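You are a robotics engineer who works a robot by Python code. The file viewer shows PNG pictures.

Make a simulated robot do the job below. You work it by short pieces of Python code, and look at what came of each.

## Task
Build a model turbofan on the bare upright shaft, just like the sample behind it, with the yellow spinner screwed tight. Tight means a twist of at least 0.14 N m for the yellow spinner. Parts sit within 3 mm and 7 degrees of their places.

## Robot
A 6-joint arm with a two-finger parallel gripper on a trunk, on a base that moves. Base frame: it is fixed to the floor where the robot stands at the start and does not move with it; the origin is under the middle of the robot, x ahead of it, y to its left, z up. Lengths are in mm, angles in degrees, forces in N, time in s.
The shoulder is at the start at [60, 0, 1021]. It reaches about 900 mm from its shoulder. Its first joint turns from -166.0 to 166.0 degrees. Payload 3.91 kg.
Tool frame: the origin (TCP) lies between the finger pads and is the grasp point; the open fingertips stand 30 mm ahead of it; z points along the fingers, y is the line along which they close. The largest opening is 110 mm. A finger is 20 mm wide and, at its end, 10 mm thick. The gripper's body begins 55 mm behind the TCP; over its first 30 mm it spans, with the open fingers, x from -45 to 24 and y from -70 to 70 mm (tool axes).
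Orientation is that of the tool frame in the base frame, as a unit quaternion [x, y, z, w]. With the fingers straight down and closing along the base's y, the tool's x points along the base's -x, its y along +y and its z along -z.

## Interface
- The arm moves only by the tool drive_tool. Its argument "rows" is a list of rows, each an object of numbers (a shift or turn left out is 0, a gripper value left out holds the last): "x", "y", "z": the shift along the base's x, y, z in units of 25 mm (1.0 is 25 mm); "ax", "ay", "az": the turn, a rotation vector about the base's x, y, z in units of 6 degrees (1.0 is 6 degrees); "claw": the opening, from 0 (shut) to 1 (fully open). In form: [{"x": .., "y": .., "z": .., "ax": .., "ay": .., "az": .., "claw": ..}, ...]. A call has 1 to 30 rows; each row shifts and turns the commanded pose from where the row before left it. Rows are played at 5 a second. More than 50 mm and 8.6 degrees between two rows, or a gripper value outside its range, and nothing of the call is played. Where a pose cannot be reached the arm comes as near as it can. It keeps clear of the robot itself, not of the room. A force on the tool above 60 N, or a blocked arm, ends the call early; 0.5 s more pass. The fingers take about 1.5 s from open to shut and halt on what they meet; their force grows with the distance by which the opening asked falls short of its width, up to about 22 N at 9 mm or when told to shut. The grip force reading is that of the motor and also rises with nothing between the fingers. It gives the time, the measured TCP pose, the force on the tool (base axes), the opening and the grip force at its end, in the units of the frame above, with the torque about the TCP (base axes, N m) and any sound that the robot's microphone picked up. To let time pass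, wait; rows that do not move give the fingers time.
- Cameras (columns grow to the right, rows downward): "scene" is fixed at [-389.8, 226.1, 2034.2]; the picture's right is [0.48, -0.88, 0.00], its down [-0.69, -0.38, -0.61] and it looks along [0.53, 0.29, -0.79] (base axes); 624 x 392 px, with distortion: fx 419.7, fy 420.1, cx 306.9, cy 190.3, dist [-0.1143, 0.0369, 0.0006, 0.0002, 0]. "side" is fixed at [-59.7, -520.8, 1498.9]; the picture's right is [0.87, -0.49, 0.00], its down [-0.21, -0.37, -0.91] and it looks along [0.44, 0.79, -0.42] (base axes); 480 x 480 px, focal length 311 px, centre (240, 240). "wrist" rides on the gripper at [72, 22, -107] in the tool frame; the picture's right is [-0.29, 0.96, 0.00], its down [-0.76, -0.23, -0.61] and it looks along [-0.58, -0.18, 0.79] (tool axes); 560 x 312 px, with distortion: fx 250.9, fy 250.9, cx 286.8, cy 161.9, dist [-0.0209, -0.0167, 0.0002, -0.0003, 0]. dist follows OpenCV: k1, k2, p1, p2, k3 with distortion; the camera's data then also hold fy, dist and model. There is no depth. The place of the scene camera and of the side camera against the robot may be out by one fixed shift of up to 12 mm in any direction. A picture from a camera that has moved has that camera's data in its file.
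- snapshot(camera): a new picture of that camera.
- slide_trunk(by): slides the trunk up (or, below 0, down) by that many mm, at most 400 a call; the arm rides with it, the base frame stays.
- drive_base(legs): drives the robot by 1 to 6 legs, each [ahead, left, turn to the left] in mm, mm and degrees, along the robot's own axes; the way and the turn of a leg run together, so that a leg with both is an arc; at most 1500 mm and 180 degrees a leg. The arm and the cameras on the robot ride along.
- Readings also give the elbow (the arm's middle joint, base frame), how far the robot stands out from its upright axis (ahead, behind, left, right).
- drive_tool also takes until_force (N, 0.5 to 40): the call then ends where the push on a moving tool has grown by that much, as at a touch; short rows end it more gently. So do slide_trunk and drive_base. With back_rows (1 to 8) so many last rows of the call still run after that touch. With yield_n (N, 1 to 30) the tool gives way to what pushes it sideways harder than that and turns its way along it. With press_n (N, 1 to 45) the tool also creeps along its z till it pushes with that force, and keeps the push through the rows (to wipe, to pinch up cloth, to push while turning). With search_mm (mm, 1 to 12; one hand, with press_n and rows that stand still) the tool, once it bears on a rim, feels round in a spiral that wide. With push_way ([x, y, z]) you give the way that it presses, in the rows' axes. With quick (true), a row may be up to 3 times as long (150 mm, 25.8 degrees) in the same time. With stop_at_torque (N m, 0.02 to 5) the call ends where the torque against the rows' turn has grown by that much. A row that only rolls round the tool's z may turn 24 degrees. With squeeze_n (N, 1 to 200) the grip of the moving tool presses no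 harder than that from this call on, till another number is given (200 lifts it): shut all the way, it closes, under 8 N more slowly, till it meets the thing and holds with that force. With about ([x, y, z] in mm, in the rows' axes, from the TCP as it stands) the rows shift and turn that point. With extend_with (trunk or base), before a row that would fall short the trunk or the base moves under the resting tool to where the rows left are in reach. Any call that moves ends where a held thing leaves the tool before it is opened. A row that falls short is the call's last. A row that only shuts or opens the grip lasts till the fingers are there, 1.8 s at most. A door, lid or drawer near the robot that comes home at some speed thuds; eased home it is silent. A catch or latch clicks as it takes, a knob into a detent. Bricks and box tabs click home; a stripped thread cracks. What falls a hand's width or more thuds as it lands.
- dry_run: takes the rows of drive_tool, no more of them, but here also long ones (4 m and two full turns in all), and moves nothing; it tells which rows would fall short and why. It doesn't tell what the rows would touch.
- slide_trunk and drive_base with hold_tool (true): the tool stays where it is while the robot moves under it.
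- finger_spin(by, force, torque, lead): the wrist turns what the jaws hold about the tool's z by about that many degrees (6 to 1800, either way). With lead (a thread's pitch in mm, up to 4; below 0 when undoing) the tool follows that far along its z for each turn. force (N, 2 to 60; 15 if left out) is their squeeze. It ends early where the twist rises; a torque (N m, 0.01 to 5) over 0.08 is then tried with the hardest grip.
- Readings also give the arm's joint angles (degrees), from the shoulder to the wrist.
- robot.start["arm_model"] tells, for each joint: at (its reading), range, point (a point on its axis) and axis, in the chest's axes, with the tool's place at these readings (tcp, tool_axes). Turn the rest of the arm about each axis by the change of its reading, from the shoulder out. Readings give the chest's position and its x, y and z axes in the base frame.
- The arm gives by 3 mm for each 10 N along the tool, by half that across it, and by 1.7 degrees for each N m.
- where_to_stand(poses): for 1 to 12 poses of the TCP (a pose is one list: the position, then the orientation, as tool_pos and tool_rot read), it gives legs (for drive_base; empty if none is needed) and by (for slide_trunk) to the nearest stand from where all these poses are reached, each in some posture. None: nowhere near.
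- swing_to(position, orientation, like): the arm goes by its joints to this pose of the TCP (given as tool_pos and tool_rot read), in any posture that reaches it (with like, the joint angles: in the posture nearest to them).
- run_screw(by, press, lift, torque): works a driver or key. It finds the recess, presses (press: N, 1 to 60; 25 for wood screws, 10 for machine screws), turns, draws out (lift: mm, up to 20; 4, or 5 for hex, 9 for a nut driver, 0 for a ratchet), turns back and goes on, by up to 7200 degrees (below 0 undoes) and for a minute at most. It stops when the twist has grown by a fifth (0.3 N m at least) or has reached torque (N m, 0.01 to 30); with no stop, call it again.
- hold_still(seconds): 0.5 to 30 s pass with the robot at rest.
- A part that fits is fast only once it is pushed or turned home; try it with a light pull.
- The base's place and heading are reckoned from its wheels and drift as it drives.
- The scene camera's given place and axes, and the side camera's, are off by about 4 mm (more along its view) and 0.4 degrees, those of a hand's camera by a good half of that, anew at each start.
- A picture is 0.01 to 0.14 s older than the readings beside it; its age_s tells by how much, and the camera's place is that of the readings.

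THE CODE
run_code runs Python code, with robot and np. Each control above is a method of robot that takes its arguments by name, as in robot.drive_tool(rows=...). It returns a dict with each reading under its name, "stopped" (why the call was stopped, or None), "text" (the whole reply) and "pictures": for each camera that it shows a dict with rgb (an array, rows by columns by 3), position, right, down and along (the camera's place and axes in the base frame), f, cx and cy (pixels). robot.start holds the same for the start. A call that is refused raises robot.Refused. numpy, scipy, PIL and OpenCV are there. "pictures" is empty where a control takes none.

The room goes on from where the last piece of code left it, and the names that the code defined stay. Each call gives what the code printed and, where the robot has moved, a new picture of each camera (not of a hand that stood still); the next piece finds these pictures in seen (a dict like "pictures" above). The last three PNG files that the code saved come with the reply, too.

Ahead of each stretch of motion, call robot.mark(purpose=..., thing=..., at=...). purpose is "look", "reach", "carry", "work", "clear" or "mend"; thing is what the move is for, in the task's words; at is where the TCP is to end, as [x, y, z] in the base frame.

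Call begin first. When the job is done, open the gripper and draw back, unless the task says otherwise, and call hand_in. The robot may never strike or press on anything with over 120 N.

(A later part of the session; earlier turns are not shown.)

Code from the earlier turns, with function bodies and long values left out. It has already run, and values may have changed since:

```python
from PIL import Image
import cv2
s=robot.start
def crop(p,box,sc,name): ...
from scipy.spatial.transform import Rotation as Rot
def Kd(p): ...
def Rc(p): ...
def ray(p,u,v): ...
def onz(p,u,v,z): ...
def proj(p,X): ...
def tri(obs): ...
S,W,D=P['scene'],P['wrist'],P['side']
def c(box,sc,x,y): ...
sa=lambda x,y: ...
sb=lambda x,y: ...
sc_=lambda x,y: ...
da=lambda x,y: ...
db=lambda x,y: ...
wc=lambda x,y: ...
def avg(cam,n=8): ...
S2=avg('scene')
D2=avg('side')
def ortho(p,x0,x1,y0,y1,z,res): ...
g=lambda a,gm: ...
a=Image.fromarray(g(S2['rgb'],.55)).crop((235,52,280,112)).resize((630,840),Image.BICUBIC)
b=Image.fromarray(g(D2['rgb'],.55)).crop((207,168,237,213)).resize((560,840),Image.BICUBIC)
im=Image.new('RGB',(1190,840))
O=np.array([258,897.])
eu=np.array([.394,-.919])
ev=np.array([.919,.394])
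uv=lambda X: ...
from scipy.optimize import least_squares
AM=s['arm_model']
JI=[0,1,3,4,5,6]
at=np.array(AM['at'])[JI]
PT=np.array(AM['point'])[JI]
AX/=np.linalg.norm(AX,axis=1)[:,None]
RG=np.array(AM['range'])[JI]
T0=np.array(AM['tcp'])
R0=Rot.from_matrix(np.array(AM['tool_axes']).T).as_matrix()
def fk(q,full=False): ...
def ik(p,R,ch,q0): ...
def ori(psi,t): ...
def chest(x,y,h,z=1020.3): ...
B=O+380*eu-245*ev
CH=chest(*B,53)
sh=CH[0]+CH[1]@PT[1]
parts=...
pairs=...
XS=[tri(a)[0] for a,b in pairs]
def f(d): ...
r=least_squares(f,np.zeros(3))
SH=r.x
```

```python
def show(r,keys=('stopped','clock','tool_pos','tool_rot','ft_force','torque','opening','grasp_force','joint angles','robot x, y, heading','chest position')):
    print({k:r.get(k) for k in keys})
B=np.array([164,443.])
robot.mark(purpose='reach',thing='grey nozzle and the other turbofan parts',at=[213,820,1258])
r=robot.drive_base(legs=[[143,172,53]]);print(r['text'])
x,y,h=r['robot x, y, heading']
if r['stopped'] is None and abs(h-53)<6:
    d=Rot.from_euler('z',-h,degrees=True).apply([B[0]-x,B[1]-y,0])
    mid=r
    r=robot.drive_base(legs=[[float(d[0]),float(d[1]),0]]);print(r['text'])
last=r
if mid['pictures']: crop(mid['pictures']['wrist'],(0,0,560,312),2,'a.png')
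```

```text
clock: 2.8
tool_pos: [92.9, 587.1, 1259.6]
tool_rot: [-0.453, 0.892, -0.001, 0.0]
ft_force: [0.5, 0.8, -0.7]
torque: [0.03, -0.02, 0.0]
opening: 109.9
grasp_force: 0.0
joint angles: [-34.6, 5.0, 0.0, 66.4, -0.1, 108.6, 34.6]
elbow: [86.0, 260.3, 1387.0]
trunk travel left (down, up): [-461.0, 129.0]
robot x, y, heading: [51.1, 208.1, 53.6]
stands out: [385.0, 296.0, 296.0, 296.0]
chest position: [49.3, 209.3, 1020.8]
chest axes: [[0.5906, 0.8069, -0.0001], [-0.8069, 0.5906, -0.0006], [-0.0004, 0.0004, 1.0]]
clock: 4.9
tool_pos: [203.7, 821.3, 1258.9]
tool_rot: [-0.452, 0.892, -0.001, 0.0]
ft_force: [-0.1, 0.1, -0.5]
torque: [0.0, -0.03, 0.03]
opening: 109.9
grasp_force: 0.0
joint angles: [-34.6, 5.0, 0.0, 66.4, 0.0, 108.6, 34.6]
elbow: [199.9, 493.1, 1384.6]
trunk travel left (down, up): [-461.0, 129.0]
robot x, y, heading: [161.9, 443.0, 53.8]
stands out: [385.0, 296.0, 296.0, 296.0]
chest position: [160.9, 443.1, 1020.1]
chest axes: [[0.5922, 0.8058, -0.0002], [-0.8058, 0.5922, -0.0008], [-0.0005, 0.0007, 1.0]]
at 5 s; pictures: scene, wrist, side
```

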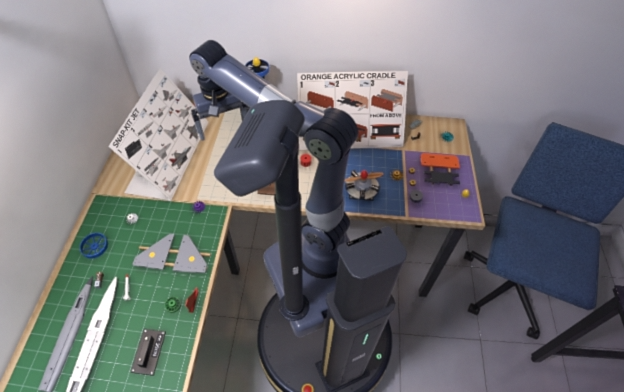

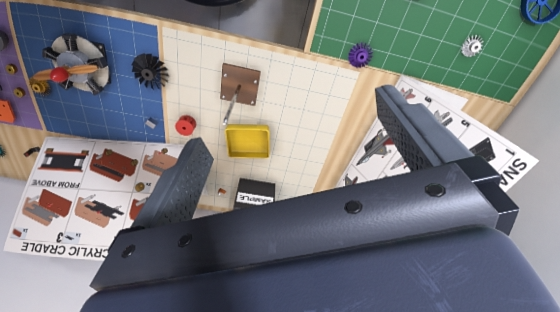

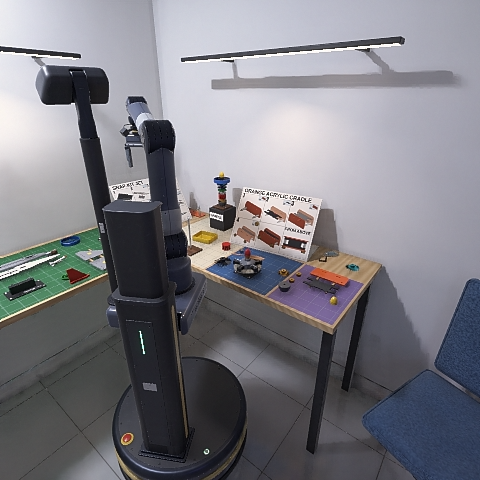

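```python
W1=avg('wrist',4);D3=avg('side',6);S3=avg('scene',4)
crop(W1,(0,10,300,190),4,'a.png')
crop(W1,(320,0,560,130),5,'b.png')
crop(g(D3['rgb'],.6),(202,168,242,213),20,'c.png')
print({k:v for k,v in W1.items() if k!='rgb'})
```

```text
{'position': array([ 144.7,  777. , 1365.3]), 'right': array([-0.5994,  0.8005, -0.0018]), 'down': array([0.635 , 0.4768, 0.6078]), 'along': array([ 0.4874,  0.3631, -0.7941]), 'f': 250.9, 'cx': 286.8, 'cy': 161.9, 'fy': 250.9, 'dist': array([-0.0209, -0.0167,  0.0002, -0.0003,  0.    ]), 'model': 'radial', 'age_s': 0.048, 'sd': np.float64(2.3077636015995022)}
at 5 s; pictures: a.png, b.png, c.png
```

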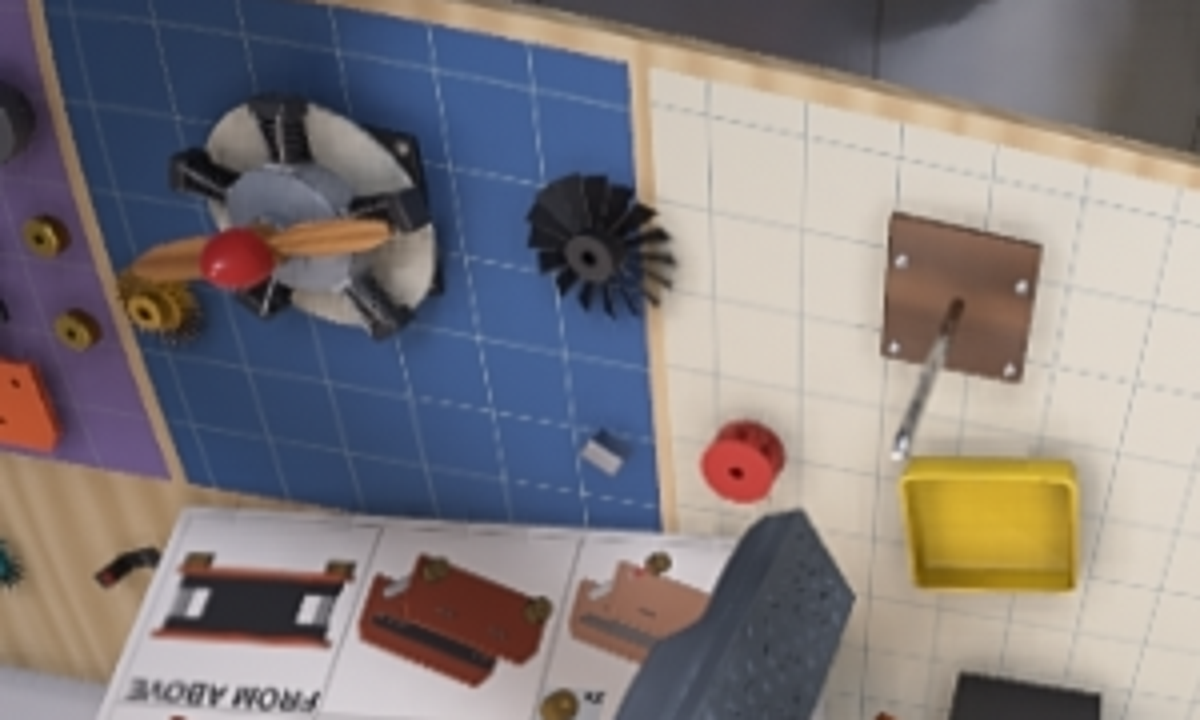

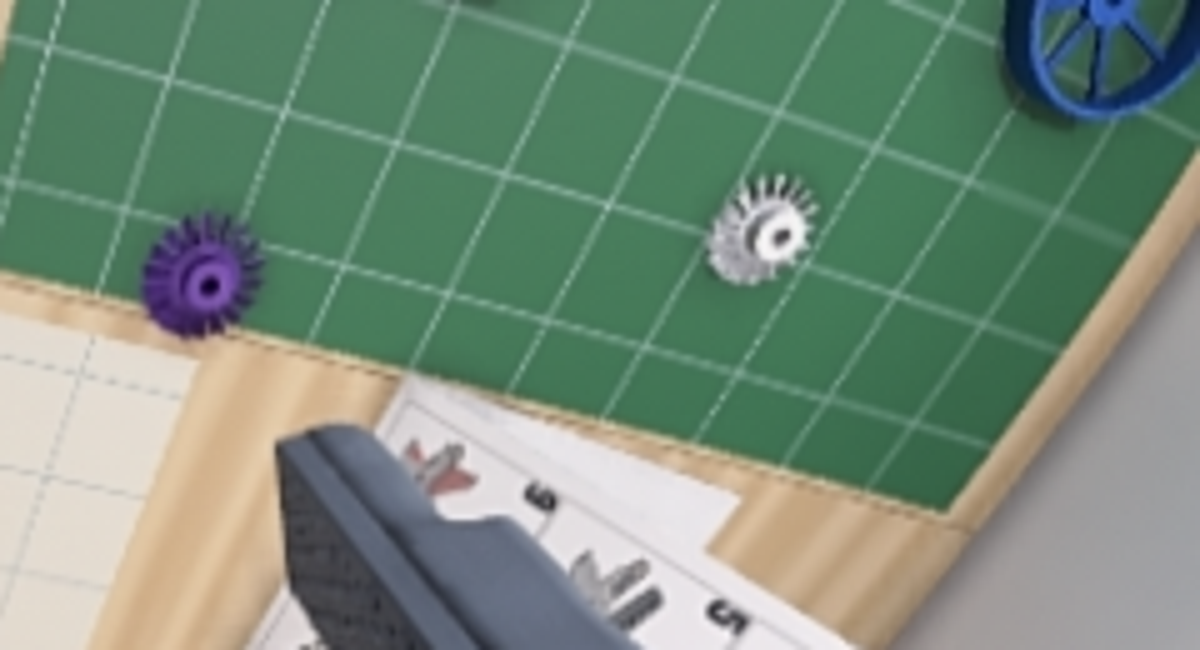

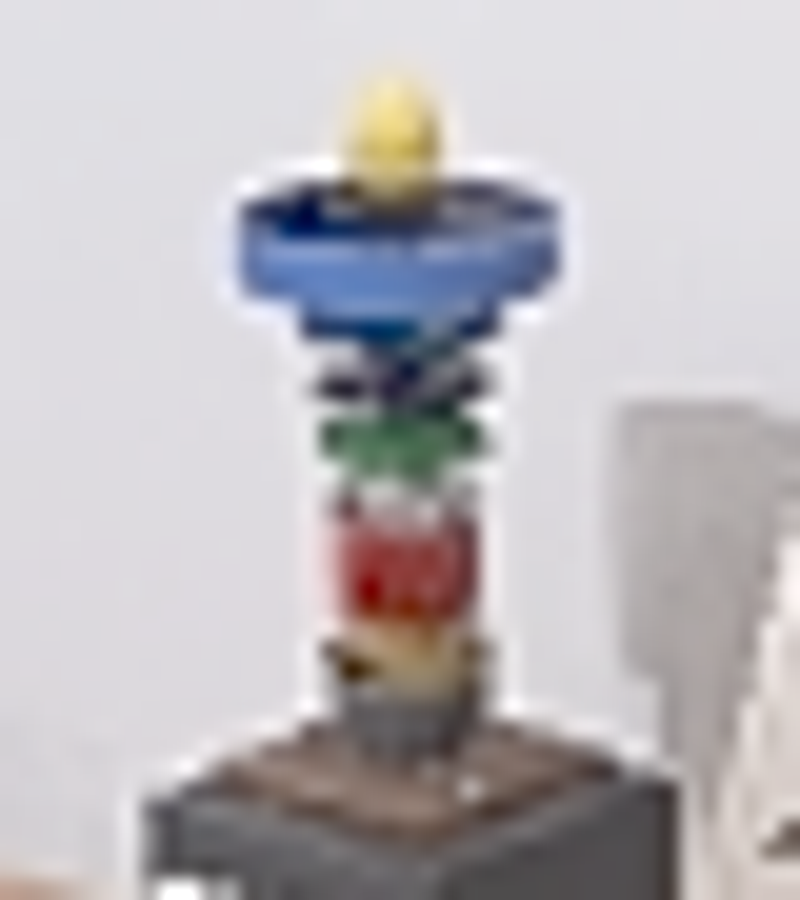

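```python
w1a=lambda x,y:(W1,*c((0,10),4,x,y));w1b=lambda x,y:(W1,*c((320,0),5,x,y))
print('red',tri([w1a(737,473),wc(1115,234)]))
print('fan',tri([w1a(589,259),wc(929,138)]))
print('nut',tri([w1a(39,238),wc(398,545)]))
print('shaft top',onz(*w1a(900,452),960).round(1),'base',onz(*w1a(957,307),797).round(1))
for n,q,z in[('gold',w1a(145,313),805),('purple',w1b(210,286),805),('white',w1b(783,236),805),('blue',w1b(1112,5),800),('red',w1a(737,473),815),('fan',w1a(589,259),811)]: print(n,onz(*q,z).round(1))
print([onz(*w1a(*q),797).round() for q in[(892,212),(1043,243),(1021,383),(881,354)]])
from scipy.interpolate import PchipInterpolator,CubicSpline
def pose(r=None):
    r=r or last;return np.array(r['tool_pos'],float),Rot.from_quat(r['tool_rot']).as_matrix()
def curch():
    M=np.array(last['chest axes']).T;return np.array(last['chest position'],float),Rot.from_matrix(M).as_matrix()
def psit(R):
    y=R[:,1];psi=np.degrees(np.arctan2(y[0],-y[1]));t=np.degrees(np.arctan2(R[2,0],-R[2,2]));return (psi+100)%360-100,t
def plan(wps,v=42,w=7.6,start=None,ease=(2,2)):
    # wps: [x,y,z,psi,tilt] of the TCP; smooth path, eased at both ends
    p0,Rs=start or CMD;a=psit(Rs);Wp=np.array([[*p0,*a]]+[list(x) for x in wps],float)
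    cost=lambda d:np.maximum(np.linalg.norm(d[:,:3],axis=1)/v,np.hypot(d[:,3],d[:,4])/w)
    t=np.r_[0,np.cumsum(np.maximum(cost(np.diff(Wp,axis=0)),1e-3))]
    F=PchipInterpolator(t,Wp);tt=np.linspace(0,t[-1],600);Q=F(tt);L=np.r_[0,np.cumsum(cost(np.diff(Q,axis=0))+1e-9)]
    n=1
    while True:
        i=np.arange(n);sp=np.minimum(1,np.minimum((i+1)/(ease[0]+1),(n-i)/(ease[1]+1)))
        if sp.sum()>=L[-1]:break
        n+=1
    Q=F(np.interp(np.cumsum(sp)/sp.sum()*L[-1],L,tt))
    return [(q[:3],ori(q[3],q[4])) for q in Q]
def torows(path,claw=None,start=None):
    p,R=start or CMD;rows=[]
    for i,(p2,R2) in enumerate(path):
        d=(p2-p)/25;a=Rot.from_matrix(R2@R.T).as_rotvec(degrees=True)/6
        row=dict(zip(('x','y','z','ax','ay','az'),map(float,np.r_[d,a])))
        if claw is not None:
            cv=claw(i,len(path)) if callable(claw) else claw
            if cv is not None: row['claw']=float(cv/110)
        rows.append(row);p,R=p2,R2
    return rows
def check(path,every=3):
    q=np.array(last['joint angles'])[JI];ch=curch();mx=0
    for i,(p,R) in enumerate(path):
        q2,e=ik(p,R,ch,q);mx=max(mx,np.abs(q2-q).max());q=q2
        bad=e>1 or (q<RG[:,0]).any() or (q>RG[:,1]).any()
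        if bad or i%every==0 or i==len(path)-1: print(i,p.round(),np.round(psit(R)),q.round(),'BAD' if bad else '')
    print('rows',len(path),'max joint step',round(mx,1))
def go(path,claw=None,**kw):
    global last,CMD
    rows=torows(path,claw)
    for i in range(0,len(rows),30):
        last=robot.drive_tool(rows=rows[i:i+30],**kw)
        if last['stopped']:break
    CMD=pose();show(last,('stopped','clock','tool_pos','ft_force','torque','opening','grasp_force','joint angles'))
    print('  err',(CMD[0]-path[-1][0]).round(1),Rot.from_matrix(CMD[1]@path[-1][1].T).as_rotvec(degrees=True).round(2),[l for l in last['text'].split('\n') if l.split(':')[0] not in s])
    return last
CMD=pose()
def tcp(X,psi,t,ahead=20): return [*(np.array(X,float)-ahead*ori(psi,t)[:,2]),psi,t]
path=plan([[430,620,1130,140,15],[545,400,980,65,35],tcp([590,307,885],30,45)]);check(path)
print(robot.dry_run(rows=torows(path)[:30])['text'])
```

```text
red (array([560. , 756.8, 807.4]), [2.4, 2.4])
fan (array([480.5, 634.1, 806.2]), [2.0, 2.0])
nut (array([666.1, 345. , 794.7]), [1.3, 1.3])
shaft top [389.2 817.6 960. ] base [383.3 814.9 797. ]
gold [670.2 419.  805. ]
purple [165.7 991.2 805. ]
white [3.0000e-01 1.1701e+03 8.0500e+02]
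blue [-145.7 1201.3  800. ]
red [551.4 756.8 815. ]
fan [475.4 635.2 811. ]
[array([358., 759., 797.]), array([323., 835., 797.]), array([401., 870., 797.]), array([436., 793., 797.])]
0 [ 211.  817. 1256.] [231.   0.] [-34.   4.  67.   0. 108.  36.] 
3 [ 266.  780. 1234.] [212.   3.] [-22.   0.  75.   2. 106.  44.] 
6 [ 323.  735. 1205.] [189.   6.] [ -6.  -3.  83.   5. 103.  51.] 
9 [ 374.  686. 1173.] [167.  10.] [ 12.  -4.  90.   8. 100.  55.] 
12 [ 420.  633. 1139.] [145.  14.] [30. -3. 95. 12. 95. 58.] 
15 [ 460.  576. 1101.] [123.  19.] [48.  1. 99. 17. 89. 61.] 
18 [ 495.  512. 1058.] [102.  24.] [ 65.   7. 102.  23.  81.  61.] 
21 [ 526.  445. 1013.] [80. 31.] [ 79.  15. 104.  31.  73.  62.] 
24 [552. 382. 966.] [59. 37.] [ 90.  24. 105.  42.  62.  61.] 
27 [572. 320. 916.] [37. 43.] [ 98.  33. 107.  60.  51.  55.] 
29 [578. 300. 899.] [30. 45.] [100.  36. 107.  68.  48.  51.] 
rows 30 max joint step 6.7
every row is in reach
at 5 s; pictures: scene, wrist, side
```

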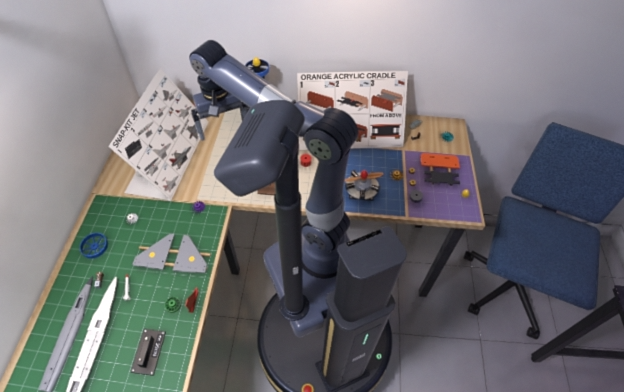

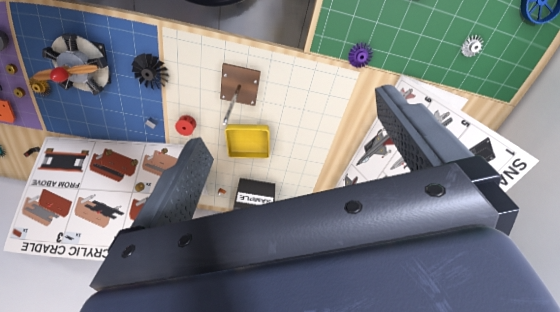

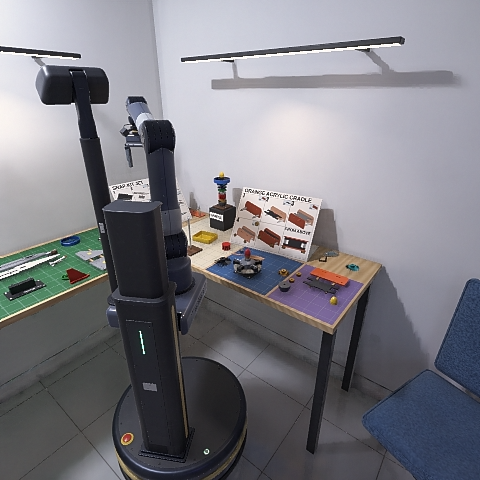

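```python
robot.mark(purpose='reach',thing='grey nozzle',at=[578,302,818])
path=plan([[430,620,1130,140,15],[545,400,980,65,35],tcp([590,309,875],30,45)],w=7.8)
print(len(path))
go(path,claw=lambda i,n:70 if i>12 else None)
def wpic(name='a.png',n=3,sc=2):
    p=avg('wrist',n);p['pose']=pose();crop(p,(0,0,560,312),sc,name);return p
G1=wpic()
```

```text
29
{'stopped': None, 'clock': 11.9, 'tool_pos': [581.1, 301.3, 889.8], 'ft_force': [0.3, 1.3, 0.0], 'torque': [0.02, 0.01, 0.0], 'opening': 69.8, 'grasp_force': 0.0, 'joint angles': [99.0, 37.7, 0.0, 107.1, 69.0, 47.0, 50.0]}
  err [ 3.3 -0.6  0.7] [ 0.12  0.29 -0.2 ] ["joints allow a turn about the tool's z of: [120.0, -220.0]"]
at 12 s; pictures: scene, wrist, side, a.png
```

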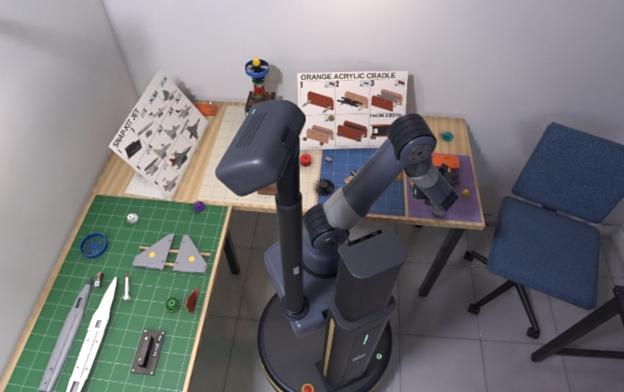

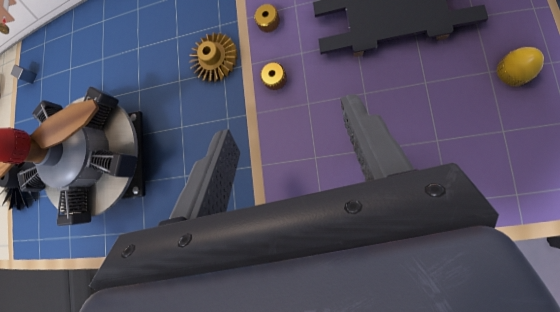

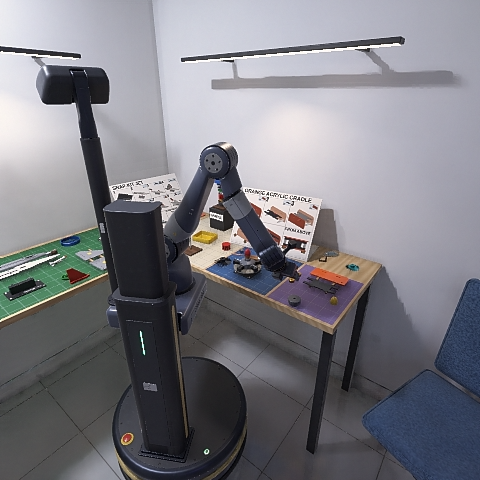

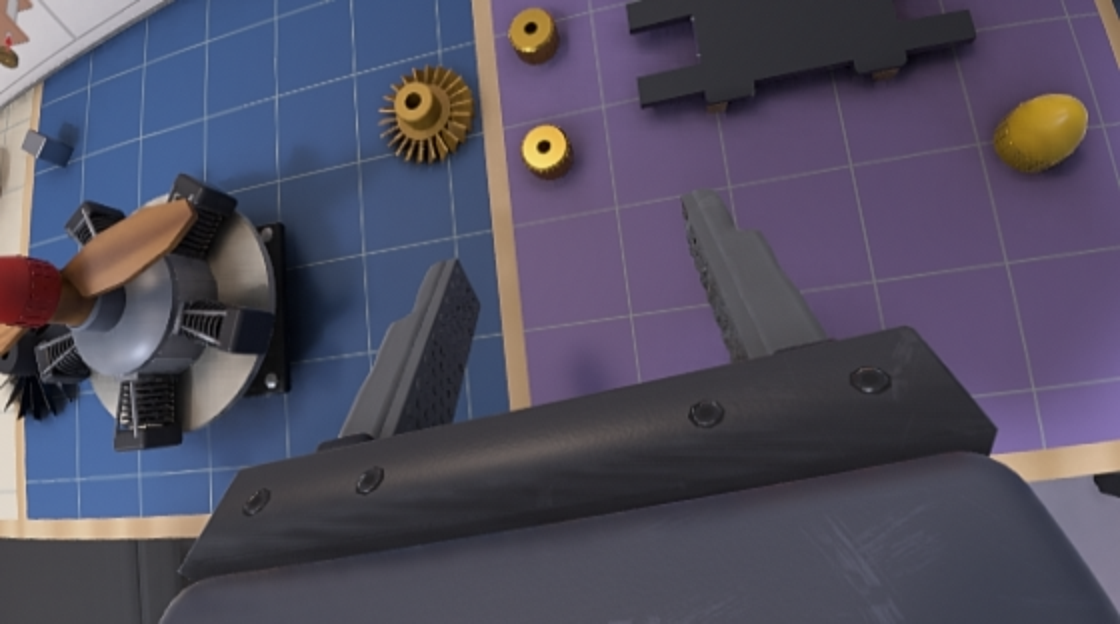

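```python
print(last['text'])
g1=lambda x,y:(G1,*c((0,0),2,x,y))
print('nut1',tri([g1(544,146),w1a(39,238)]),'nut2',tri([g1(531,27),w1a(71,332)]),'gold',tri([g1(413,100),w1a(145,313)]))
print('screw',tri([g1(272,381),w1a(402,149)]))
print('cube',tri([g1(33,142),w1a(602,455)]))
crop(G1,(180,20,300,100),9,'a.png')
crop(G1,(480,30,560,100),9,'b.png')
p,R=pose()
print('cam in tool',R.T@(G1['position']-p),R.T@Rc(G1))
for y in(-35,35):
    for x in(-10,10): print(x,y,(proj(G1,p+R@np.array([x,y,30]))+.5)*2)
crop(G1,(160,80,420,230),4,'c.png')
```

```text
clock: 11.9
tool_pos: [581.1, 301.3, 889.8]
tool_rot: [0.894, 0.237, 0.368, -0.1]
ft_force: [0.3, 1.3, 0.0]
torque: [0.02, 0.01, 0.0]
opening: 69.8
grasp_force: 0.0
joint angles: [99.0, 37.7, 0.0, 107.1, 69.0, 47.0, 50.0]
elbow: [334.6, 351.6, 1327.0]
joints allow a turn about the tool's z of: [120.0, -220.0]
trunk travel left (down, up): [-461.0, 129.0]
robot x, y, heading: [161.8, 443.0, 53.8]
stands out: [296.0, 296.0, 296.0, 475.0]
chest position: [161.0, 442.7, 1020.4]
chest axes: [[0.5922, 0.8058, 0.0004], [-0.8058, 0.5922, 0.0005], [0.0002, -0.0006, 1.0]]
nut1 (array([651.1, 357.6, 811.9]), [0.8, 0.8]) nut2 (array([705.5, 382. , 811.6]), [0.9, 0.9]) gold (array([658.5, 426.1, 816. ]), [1.1, 1.1])
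screw (array([500.6, 507.2, 758.8]), [7.5, 7.5])
cube (array([589.8, 683.5, 815.7]), [0.3, 0.3])
cam in tool [  71.7585071    20.15201428 -106.86965416] [[-2.90461000e-01 -7.60740375e-01 -5.80436464e-01]
 [ 9.56886436e-01 -2.30369783e-01 -1.76912723e-01]
 [ 8.69628504e-04 -6.06798026e-01  7.94855584e-01]]
-10 -35 [[487.2669466  300.18292481]]
10 -35 [[461.93129074 248.98775125]]
-10 35 [[698.69068574 245.68194265]]
10 35 [[688.22325779 185.72189806]]
at 12 s; pictures: a.png, b.png, c.png
```

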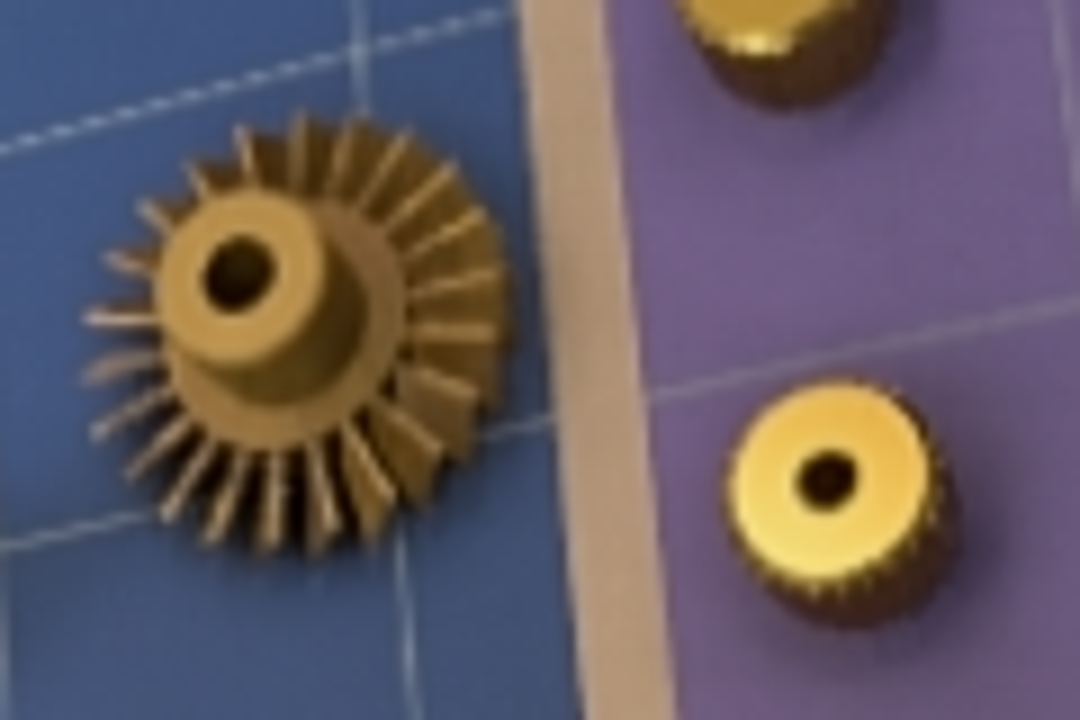

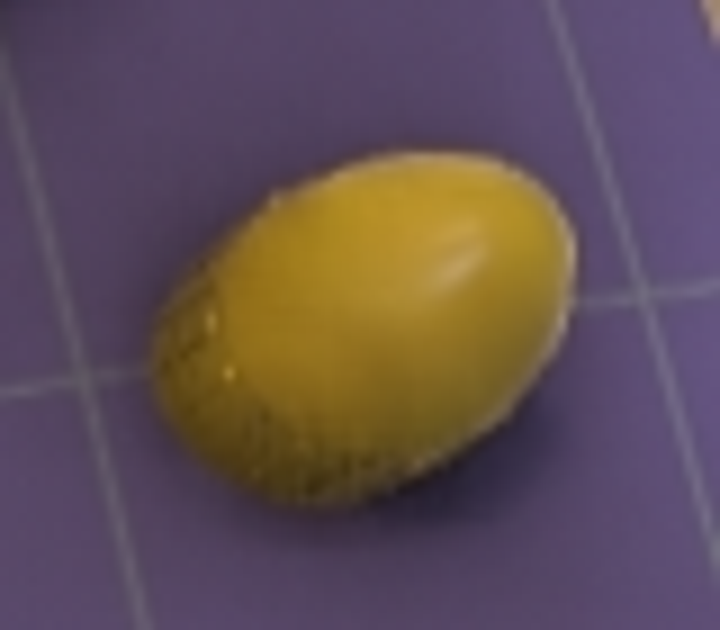

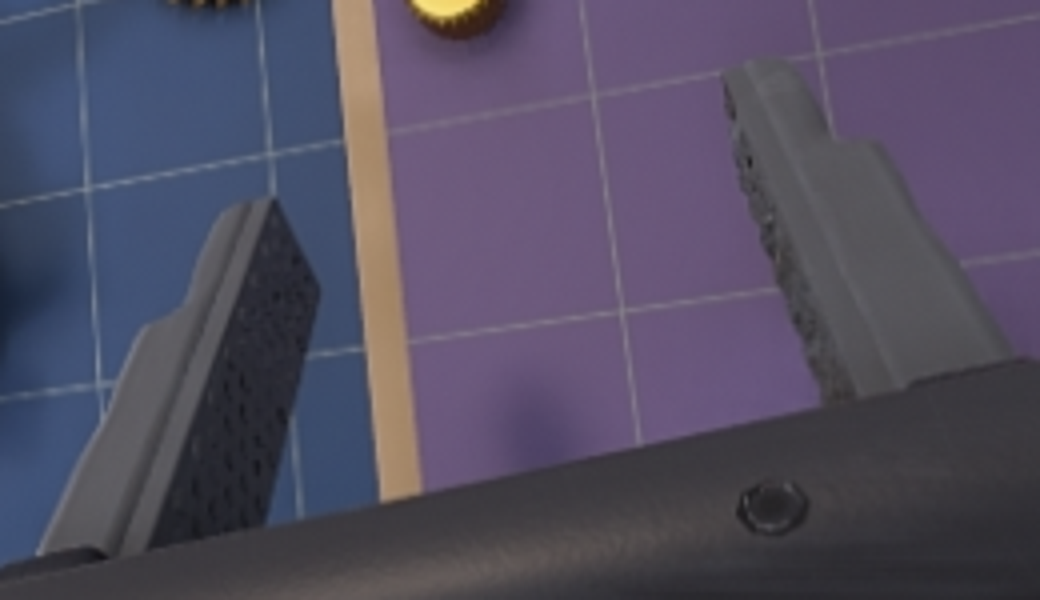

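```python
from scipy.ndimage import map_coordinates,gaussian_filter,median_filter
def cross_refine(p,u,v,z=790,ang=23.8,sign=1,hw=9,ln=20):
    # refine a grid crossing in the table plane; gives the pixel
    gr=p['rgb'].astype(float).mean(2);X=onz(p,u,v,z);a=np.radians(ang);e=[np.array([np.cos(a),np.sin(a),0]),np.array([-np.sin(a),np.cos(a),0])]
    for it in range(2):
        for k in(0,1):
            ss=np.arange(-hw,hw+.01,.1);ts=np.linspace(-ln,ln,41)
            Pn=X+ss[:,None,None]*e[k]+ts[None,:,None]*e[1-k];q=proj(p,Pn.reshape(-1,3))
            pr=sign*map_coordinates(gr,[q[:,1],q[:,0]],order=3).reshape(len(ss),-1).mean(1)
            pr=gaussian_filter(pr,4)-gaussian_filter(pr,30);X=X+ss[pr.argmax()]*e[k]
    return proj(p,X)[0]
pts=[(617,209),(632,316),(862,170),(879,281),(988,151),(1013,262),(602,113),(1040,388),(455,238),(364,253),(362,352),(363,465),(286,79),(208,101),(142,120),(205,187)]
Q=[cross_refine(G1,*c((0,0),2,*q)) for q in pts];XX=np.array([onz(G1,*q,790) for q in Q])
def gridfit(XX,a0=23.8):
    a=np.radians(a0);Rm=np.array([[np.cos(a),np.sin(a)],[-np.sin(a),np.cos(a)]]);U=(XX[:,:2]-XX[0,:2])@Rm.T;N=(U/50).round()
    def f(x):
        a=np.radians(x[3]);Rm=np.array([[np.cos(a),-np.sin(a)],[np.sin(a),np.cos(a)]]);return (x[:2]+x[2]*N@Rm.T-XX[:,:2]).ravel()
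    r=least_squares(f,[*XX[0,:2],50,a0],loss='soft_l1',f_scale=.3);return r.x.round(2),r.fun.round(1)
for sl in(slice(0,8),slice(8,16)):
    x,e=gridfit(XX[sl]);print(x,e,'z',G1['position'][2]-(G1['position'][2]-790)*50/x[2])
pts=[(710,137),(806,153),(901,172),(710,228),(804,246),(712,316),(801,333),(712,399),(1078,297),(1063,383),(1168,315),(1153,400),(1090,206)]
Q=[cross_refine(W1,*c((0,10),4,*q),sign=-1) for q in pts];XX=np.array([onz(W1,*q,790) for q in Q])
x,e=gridfit(XX);print(x,e,'z',W1['position'][2]-(W1['position'][2]-790)*50/x[2])
```

```text
[637.35 322.23  51.34  24.25] [ 0.  -0.  -0.   0.1  0.   0.   0.   0.1  0.1  0.1 -0.  -0.  -0.  -0.2
 -0.  -0.1] z 795.9013245033112
[603.87 396.58  51.68  24.26] [ 0.  -0.2 -0.  -0.1 -0.3 -0.1  6.2  8.   0.   0.1  0.3  0.2  0.   0.1
 -2.3 -0.8] z 797.35
[374.42 656.1   50.59  24.42] [  0.2   0.    0.3  -0.5  -0.1  -0.3  -0.2   0.5   0.2   0.5  -0.5   0.1
  -0.1   0.1  20.3  -5.9  -0.1   0.2  -0.4   0.1  -0.   -0.    5.8 -13.9
  -0.2   0.1] z 796.709369440601
at 12 s; pictures: none, as the robot has not moved
```

```python
ZT=796.5
n1=onz(*g1(544,146),810);n2=onz(*g1(531,27),810)
a1=onz(*wc(398,545),810);a2=onz(*wc(438,601),810);print(n1-a1,n2-a2)
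for z in(817,822):print(onz(*wc(341,487),z)+n1-a1)
print('dia',np.linalg.norm(onz(*wc(302,490),820)-onz(*wc(381,484),820)))
print([ (X[2]) for X in XS])
crop(W,(350,105,382,137),25,'a.png');crop(D3,(272,275,298,298),30,'b.png')
for z in(816,818,820):
    h=onz(G1,*c((180,20),9,240,272),z);print(z,h.round(1),'hub',np.linalg.norm(onz(G1,*c((180,20),9,157,285),z)-onz(G1,*c((180,20),9,327,262),z)),'bore',np.linalg.norm(onz(G1,*c((180,20),9,203,277),z)-onz(G1,*c((180,20),9,277,267),z)))
for z in(802,804,806):print(z,onz(G1,*c((180,20),9,283,323),z).round(1),np.linalg.norm(onz(G1,*c((180,20),9,84,318),z)-onz(G1,*c((180,20),9,495,330),z)))
```

```text
[-2.68973449 16.90562793  0.        ] [-1.06521965 18.67100865  0.        ]
[593.58071307 325.82680344 817.        ]
[590.52022146 324.94158263 822.        ]
dia 47.91433954918135
[np.float64(807.2), np.float64(810.4), np.float64(790.9), np.float64(804.9), np.float64(784.1), np.float64(790.3), np.float64(790.6), np.float64(879.9)]
816 [657.2 425.1 816. ] hub 19.55315203101907 bore 8.515382075291177
818 [656.4 423.5 818. ] hub 19.357718227610555 bore 8.430270810170855
820 [655.5 422.  820. ] hub 19.16228442420207 bore 8.34515954505048
802 [658.6 428.5 802. ] 50.79926667460815
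804 [657.7 427.  804. ] 50.324728919590775
806 [656.9 425.5 806. ] 49.850191164573474
at 12 s; pictures: a.png, b.png
```

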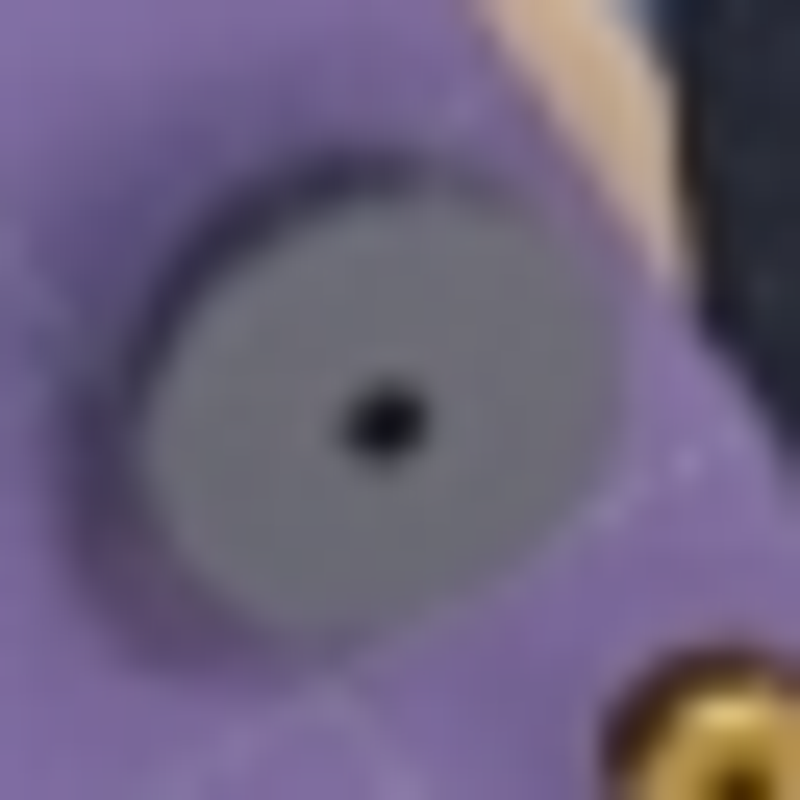

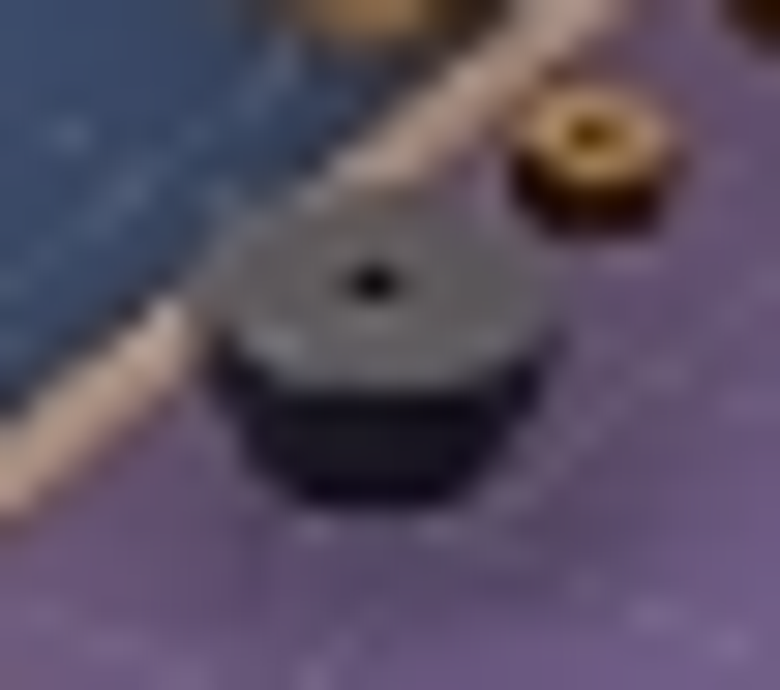

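```python
CAMT=np.array([72,22,-107.])
def campose(r=None):
    r=r or last;p=r['pictures'].get('wrist') or robot.snapshot(camera='wrist')['pictures']['wrist']
    R=pose(r)[1];return p['position']-R@CAMT,R
def go(path,claw=None,**kw):
    global last,CMD
    rows=torows(path,claw)
    for i in range(0,len(rows),30):
        last=robot.drive_tool(rows=rows[i:i+30],**kw)
        if last['stopped']:break
    show(last,('stopped','clock','tool_pos','ft_force','torque','opening','grasp_force','joint angles'))
    p,R=pose();pc=campose()[0]
    print('  err',(p-path[-1][0]).round(1),'cam',(pc-path[-1][0]).round(1),Rot.from_matrix(R@path[-1][1].T).as_rotvec(degrees=True).round(2),[l for l in last['text'].split('\n') if l.split(':')[0] not in s and not l.startswith('joints allow')])
    CMD=((p+pc)/2,R) if (last['stopped'] or 'press_n' in kw or 'yield_n' in kw) else path[-1]
    return last
CMD=(np.array([579.8,302.3,889.3]),ori(30,45))
def hd(psi): return np.array([np.cos(np.radians(psi)),np.sin(np.radians(psi)),0])
UP=np.array([0,0,1.])
go(plan([tcp(np.array([590.5,325,818])-20*hd(30)+26*UP,30,45)],v=25))
G2=wpic()
```

```text
{'stopped': None, 'clock': 12.9, 'tool_pos': [562.7, 307.8, 857.6], 'ft_force': [0.5, -0.2, 0.0], 'torque': [0.0, -0.01, 0.0], 'opening': 69.8, 'grasp_force': 0.1, 'joint angles': [100.5, 41.3, 0.0, 110.3, 74.2, 45.6, 40.7]}
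  err [ 1.8 -0.1 -0.5] cam [ 1.4 -0.4 -0.6] [ 0.23  0.05 -0.3 ] []
at 13 s; pictures: scene, wrist, side, a.png
```

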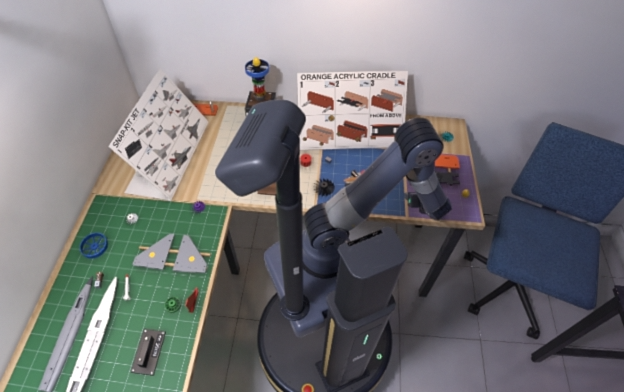

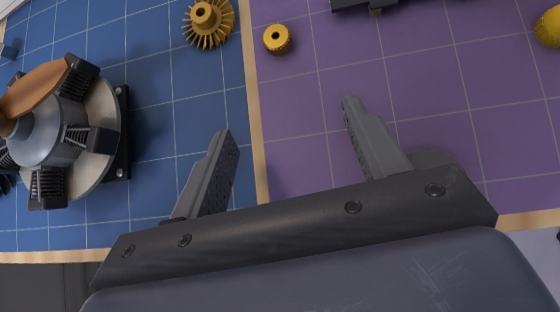

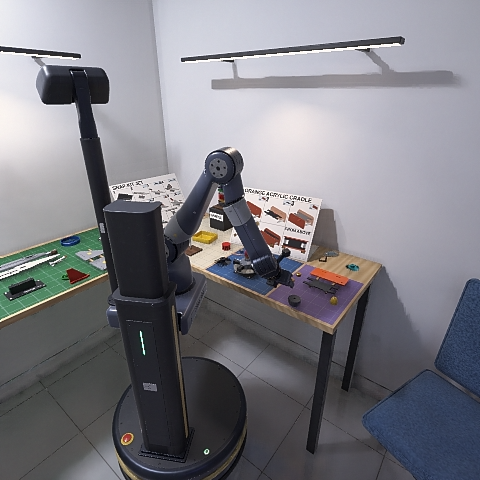

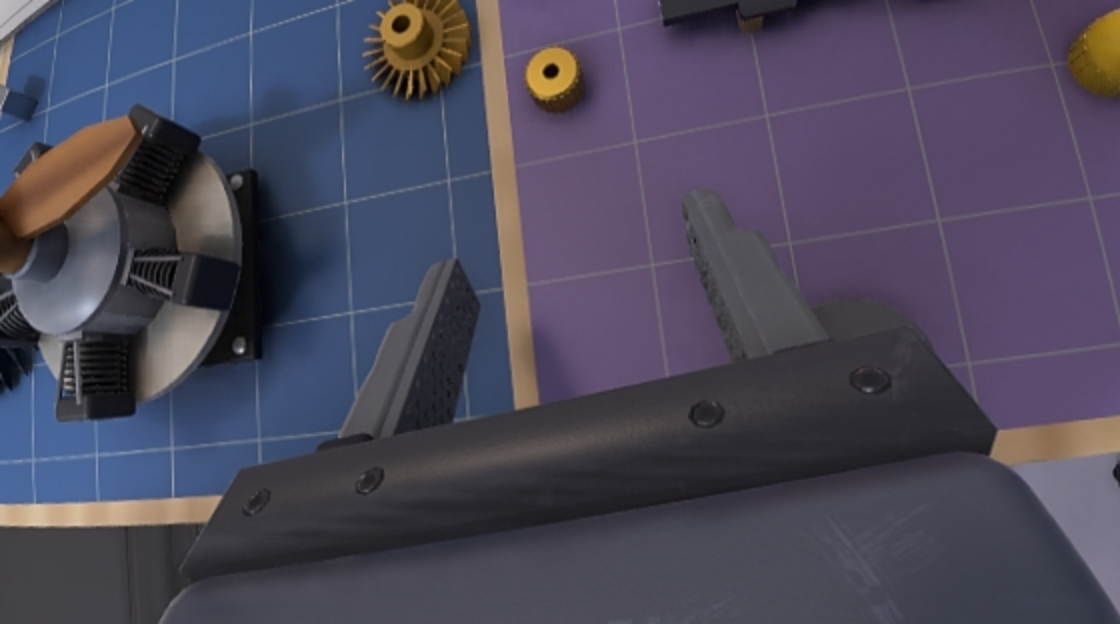

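```python
D4=avg('side',4);S4=avg('scene',4)
a=Image.fromarray(g(D3['rgb'],.7)).crop((262,262,352,322)).resize((900,600),Image.BICUBIC)
b=Image.fromarray(g(D4['rgb'],.7)).crop((262,262,352,322)).resize((900,600),Image.BICUBIC)
im=Image.new('RGB',(900,1200));im.paste(a,(0,0));im.paste(b,(0,600));im.save('a.png')
crop(g(G2['rgb'],.6),(390,130,490,200),10,'b.png')
crop(np.clip(np.abs(S4['rgb'].astype(int)-S2['rgb'])*3,0,255).astype(np.uint8),(0,0,624,392),2,'c.png')
g2=lambda x,y:(G2,*c((0,0),2,x,y))
print(tri([g1(544,146),g2(551,71)]),tri([g1(413,100),g2(401,24)]))
```

```text
(array([654.9, 361.1, 800.5]), [0.8, 0.8]) (array([663. , 434.3, 803.5]), [0.6, 0.6])
at 13 s; pictures: a.png, b.png, c.png
```

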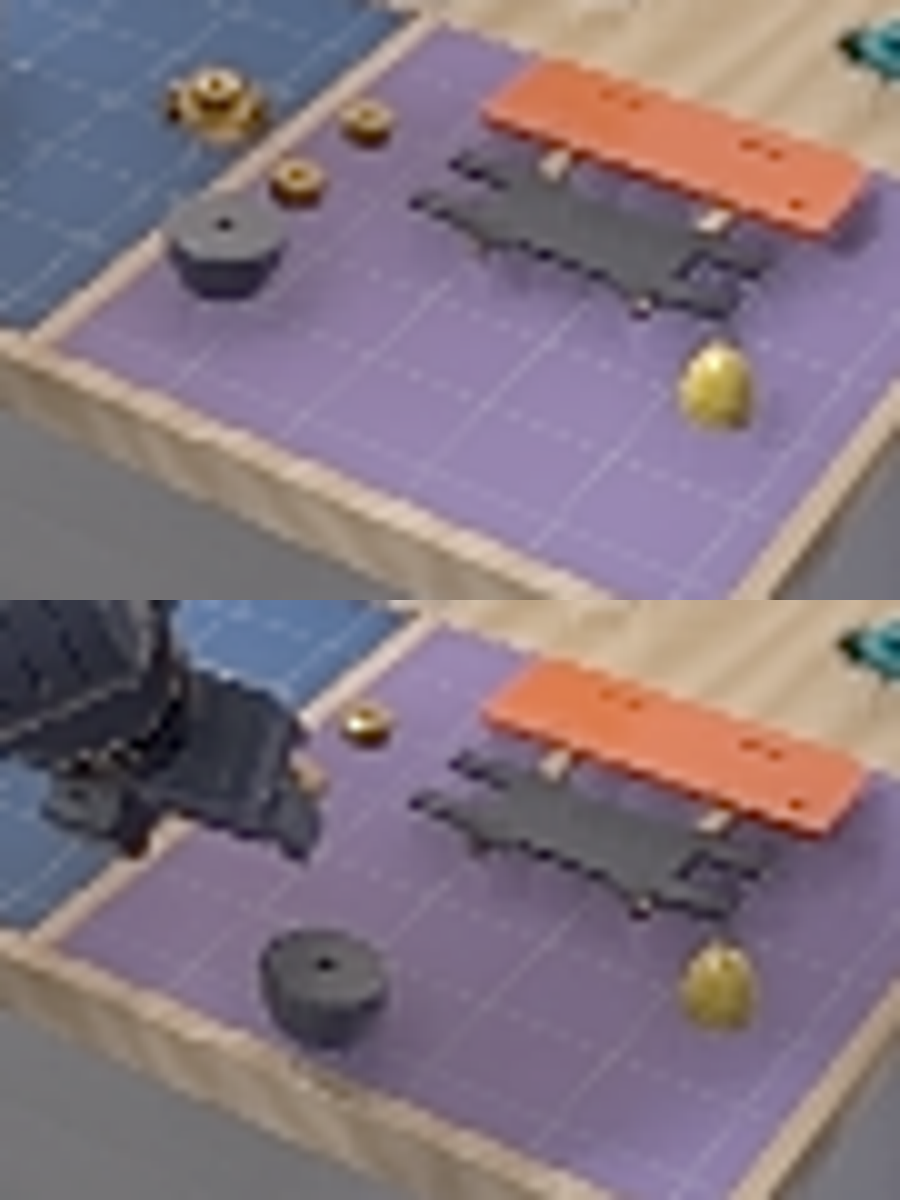

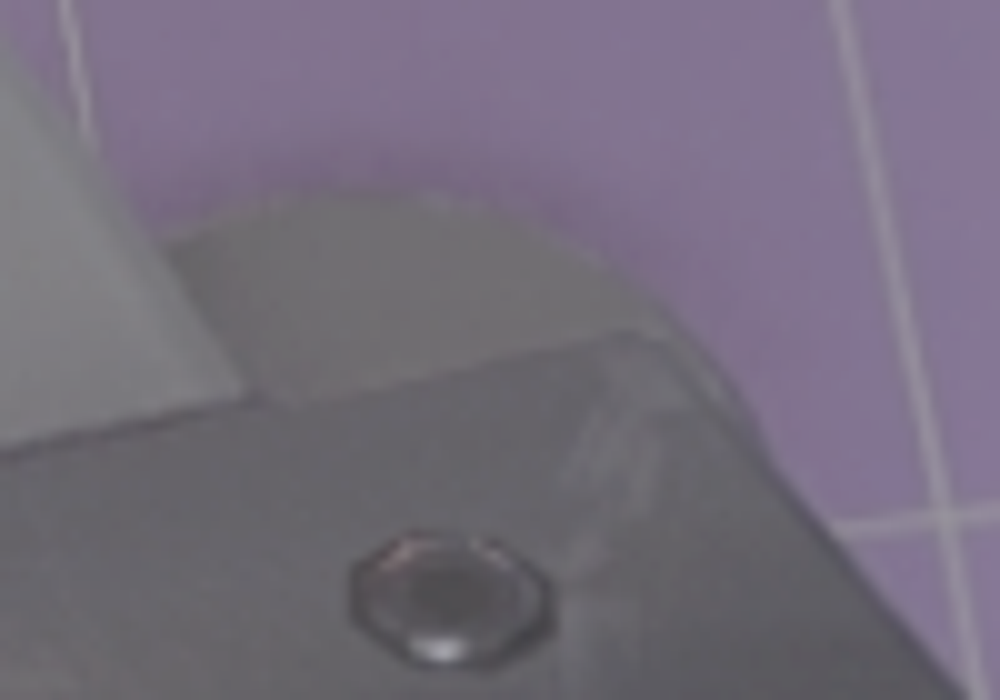

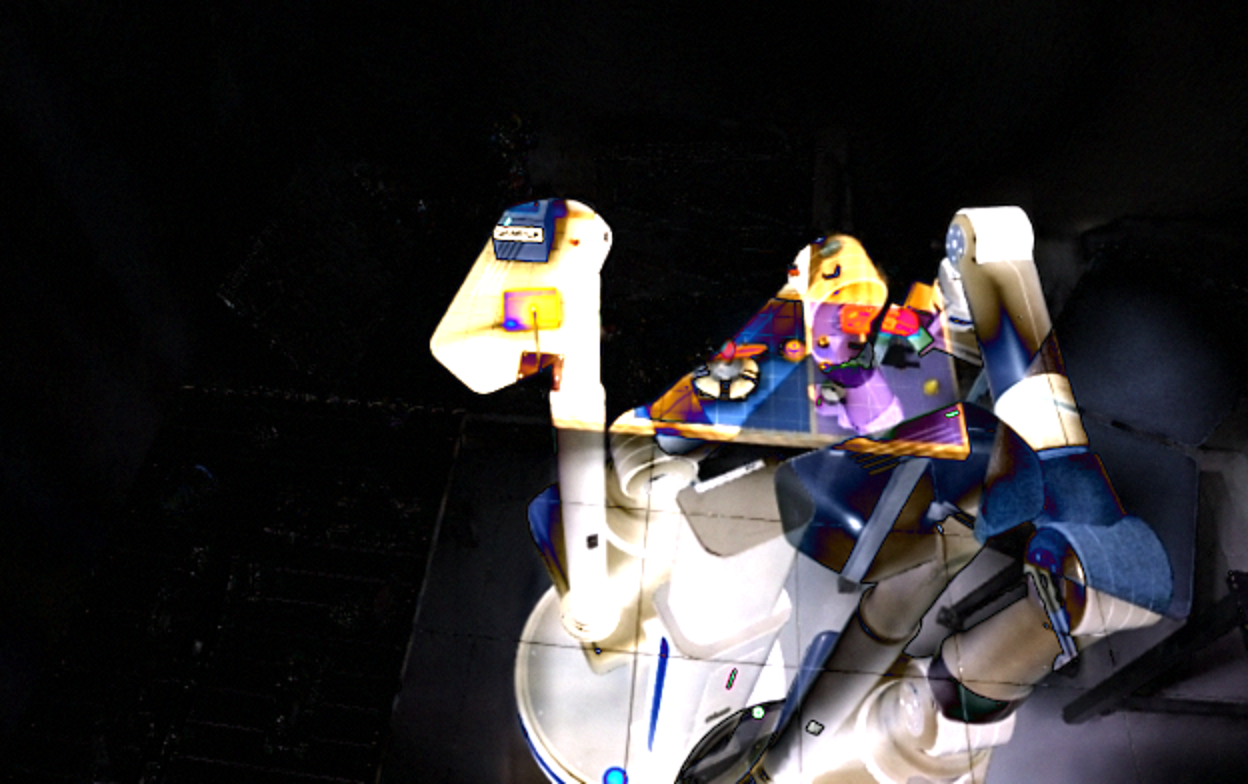

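```python
d0=onz(D3,*c((262,262),10,224,224),811);d1=onz(D4,*c((262,262),10,324,364),811);print(d1-d0,np.array([590.5,325,822])+d1-d0)
def circ(X,r0=None):
    X=np.array(X)[:,:2]
    if r0: r=least_squares(lambda x:np.linalg.norm(X-x,axis=1)-r0,X.mean(0)-[5,3],loss='soft_l1',f_scale=.3);return np.r_[r.x,r0].round(2),round(r.fun.std(),2)
    A=np.c_[2*X,np.ones(len(X))];x=np.linalg.lstsq(A,(X**2).sum(1),rcond=None)[0];x[2]=np.sqrt(x[2]+x[0]**2+x[1]**2)
    r=least_squares(lambda x:np.linalg.norm(X-x[:2],axis=1)-x[2],x,loss='soft_l1',f_scale=.2);return r.x.round(2),round(r.fun.std(),2)
E=[onz(G2,*c((390,130),10,*q),822) for q in[(165,240),(240,203),(330,189),(430,196),(520,222),(600,266),(670,322),(725,385),(752,432)]]
print(circ(E),circ(E,23))
pts=[(636,142),(653,266),(770,116),(790,243),(909,89),(938,219),(970,363),(1092,193),(621,30)]
Q=[cross_refine(G2,*c((0,0),2,*q),z=796) for q in pts];XX=np.array([onz(G2,*q,796) for q in Q]);x,e=gridfit(XX);print(x,e,G2['position'][2]-(G2['position'][2]-796)*50/x[2])
print(onz(G1,*cross_refine(G1,*c((0,0),2,617,209)),796))
```

```text
[-24.08999092 -94.73245318   0.        ] [566.41000908 230.26754682 822.        ]
(array([567.96, 228.87,  22.92]), np.float64(0.14)) (array([567.86, 228.88,  23.  ]), np.float64(0.14))
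[634.81 319.04  49.71  24.22] [-0.   0.1  0.1  0.1  0.1 -0.  -0.   0.  -0.   0.   0.   0.  -0.  -0.1
  0.  -0.1 -0.2 -0.1] 794.9032387849527
[635.56396584 320.87798082 796.        ]
at 13 s; pictures: none, as the robot has not moved
```

```python
ZT=795.5
GP=np.array([567.5,229.8,817.5])
robot.mark(purpose='reach',thing='grey nozzle',at=[round(v) for v in tcp(GP,30,45)[:3]])
path=plan([tcp(GP-22*hd(30)+32*UP+[-2,22,0],30,45),tcp(GP-15*hd(30)+19*UP,30,45),tcp(GP,30,45)],v=22);check(path,1)
go(path)
G3=wpic()
```

```text
0 [557. 302. 859.] [30. 45.] [102.  41. 110.  73.  46.  40.] 
1 [549. 290. 861.] [30. 45.] [104.  41. 110.  71.  48.  40.] 
2 [540. 270. 863.] [30. 45.] [107.  42. 108.  68.  49.  42.] 
3 [535. 249. 864.] [30. 45.] [110.  43. 105.  65.  51.  43.] 
4 [535. 228. 862.] [30. 45.] [111.  44. 101.  62.  53.  45.] 
5 [544. 215. 848.] [30. 45.] [111.  48.  98.  62.  53.  45.] 
6 [552. 219. 837.] [30. 45.] [110.  49.  98.  64.  52.  43.] 
7 [555. 223. 832.] [30. 45.] [109.  50.  98.  65.  51.  43.] 
rows 8 max joint step 3.6
{'stopped': None, 'clock': 15.0, 'tool_pos': [556.3, 221.6, 831.5], 'ft_force': [0.2, 0.0, 0.3], 'torque': [-0.02, 0.0, -0.02], 'opening': 69.8, 'grasp_force': 0.1, 'joint angles': [109.2, 50.0, 0.0, 97.6, 64.7, 51.1, 43.6]}
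  err [ 1.  -1.1 -0.1] cam [0.9 0.  0. ] [ 0.2   0.26 -0.03] []
at 15 s; pictures: scene, wrist, side, a.png
```

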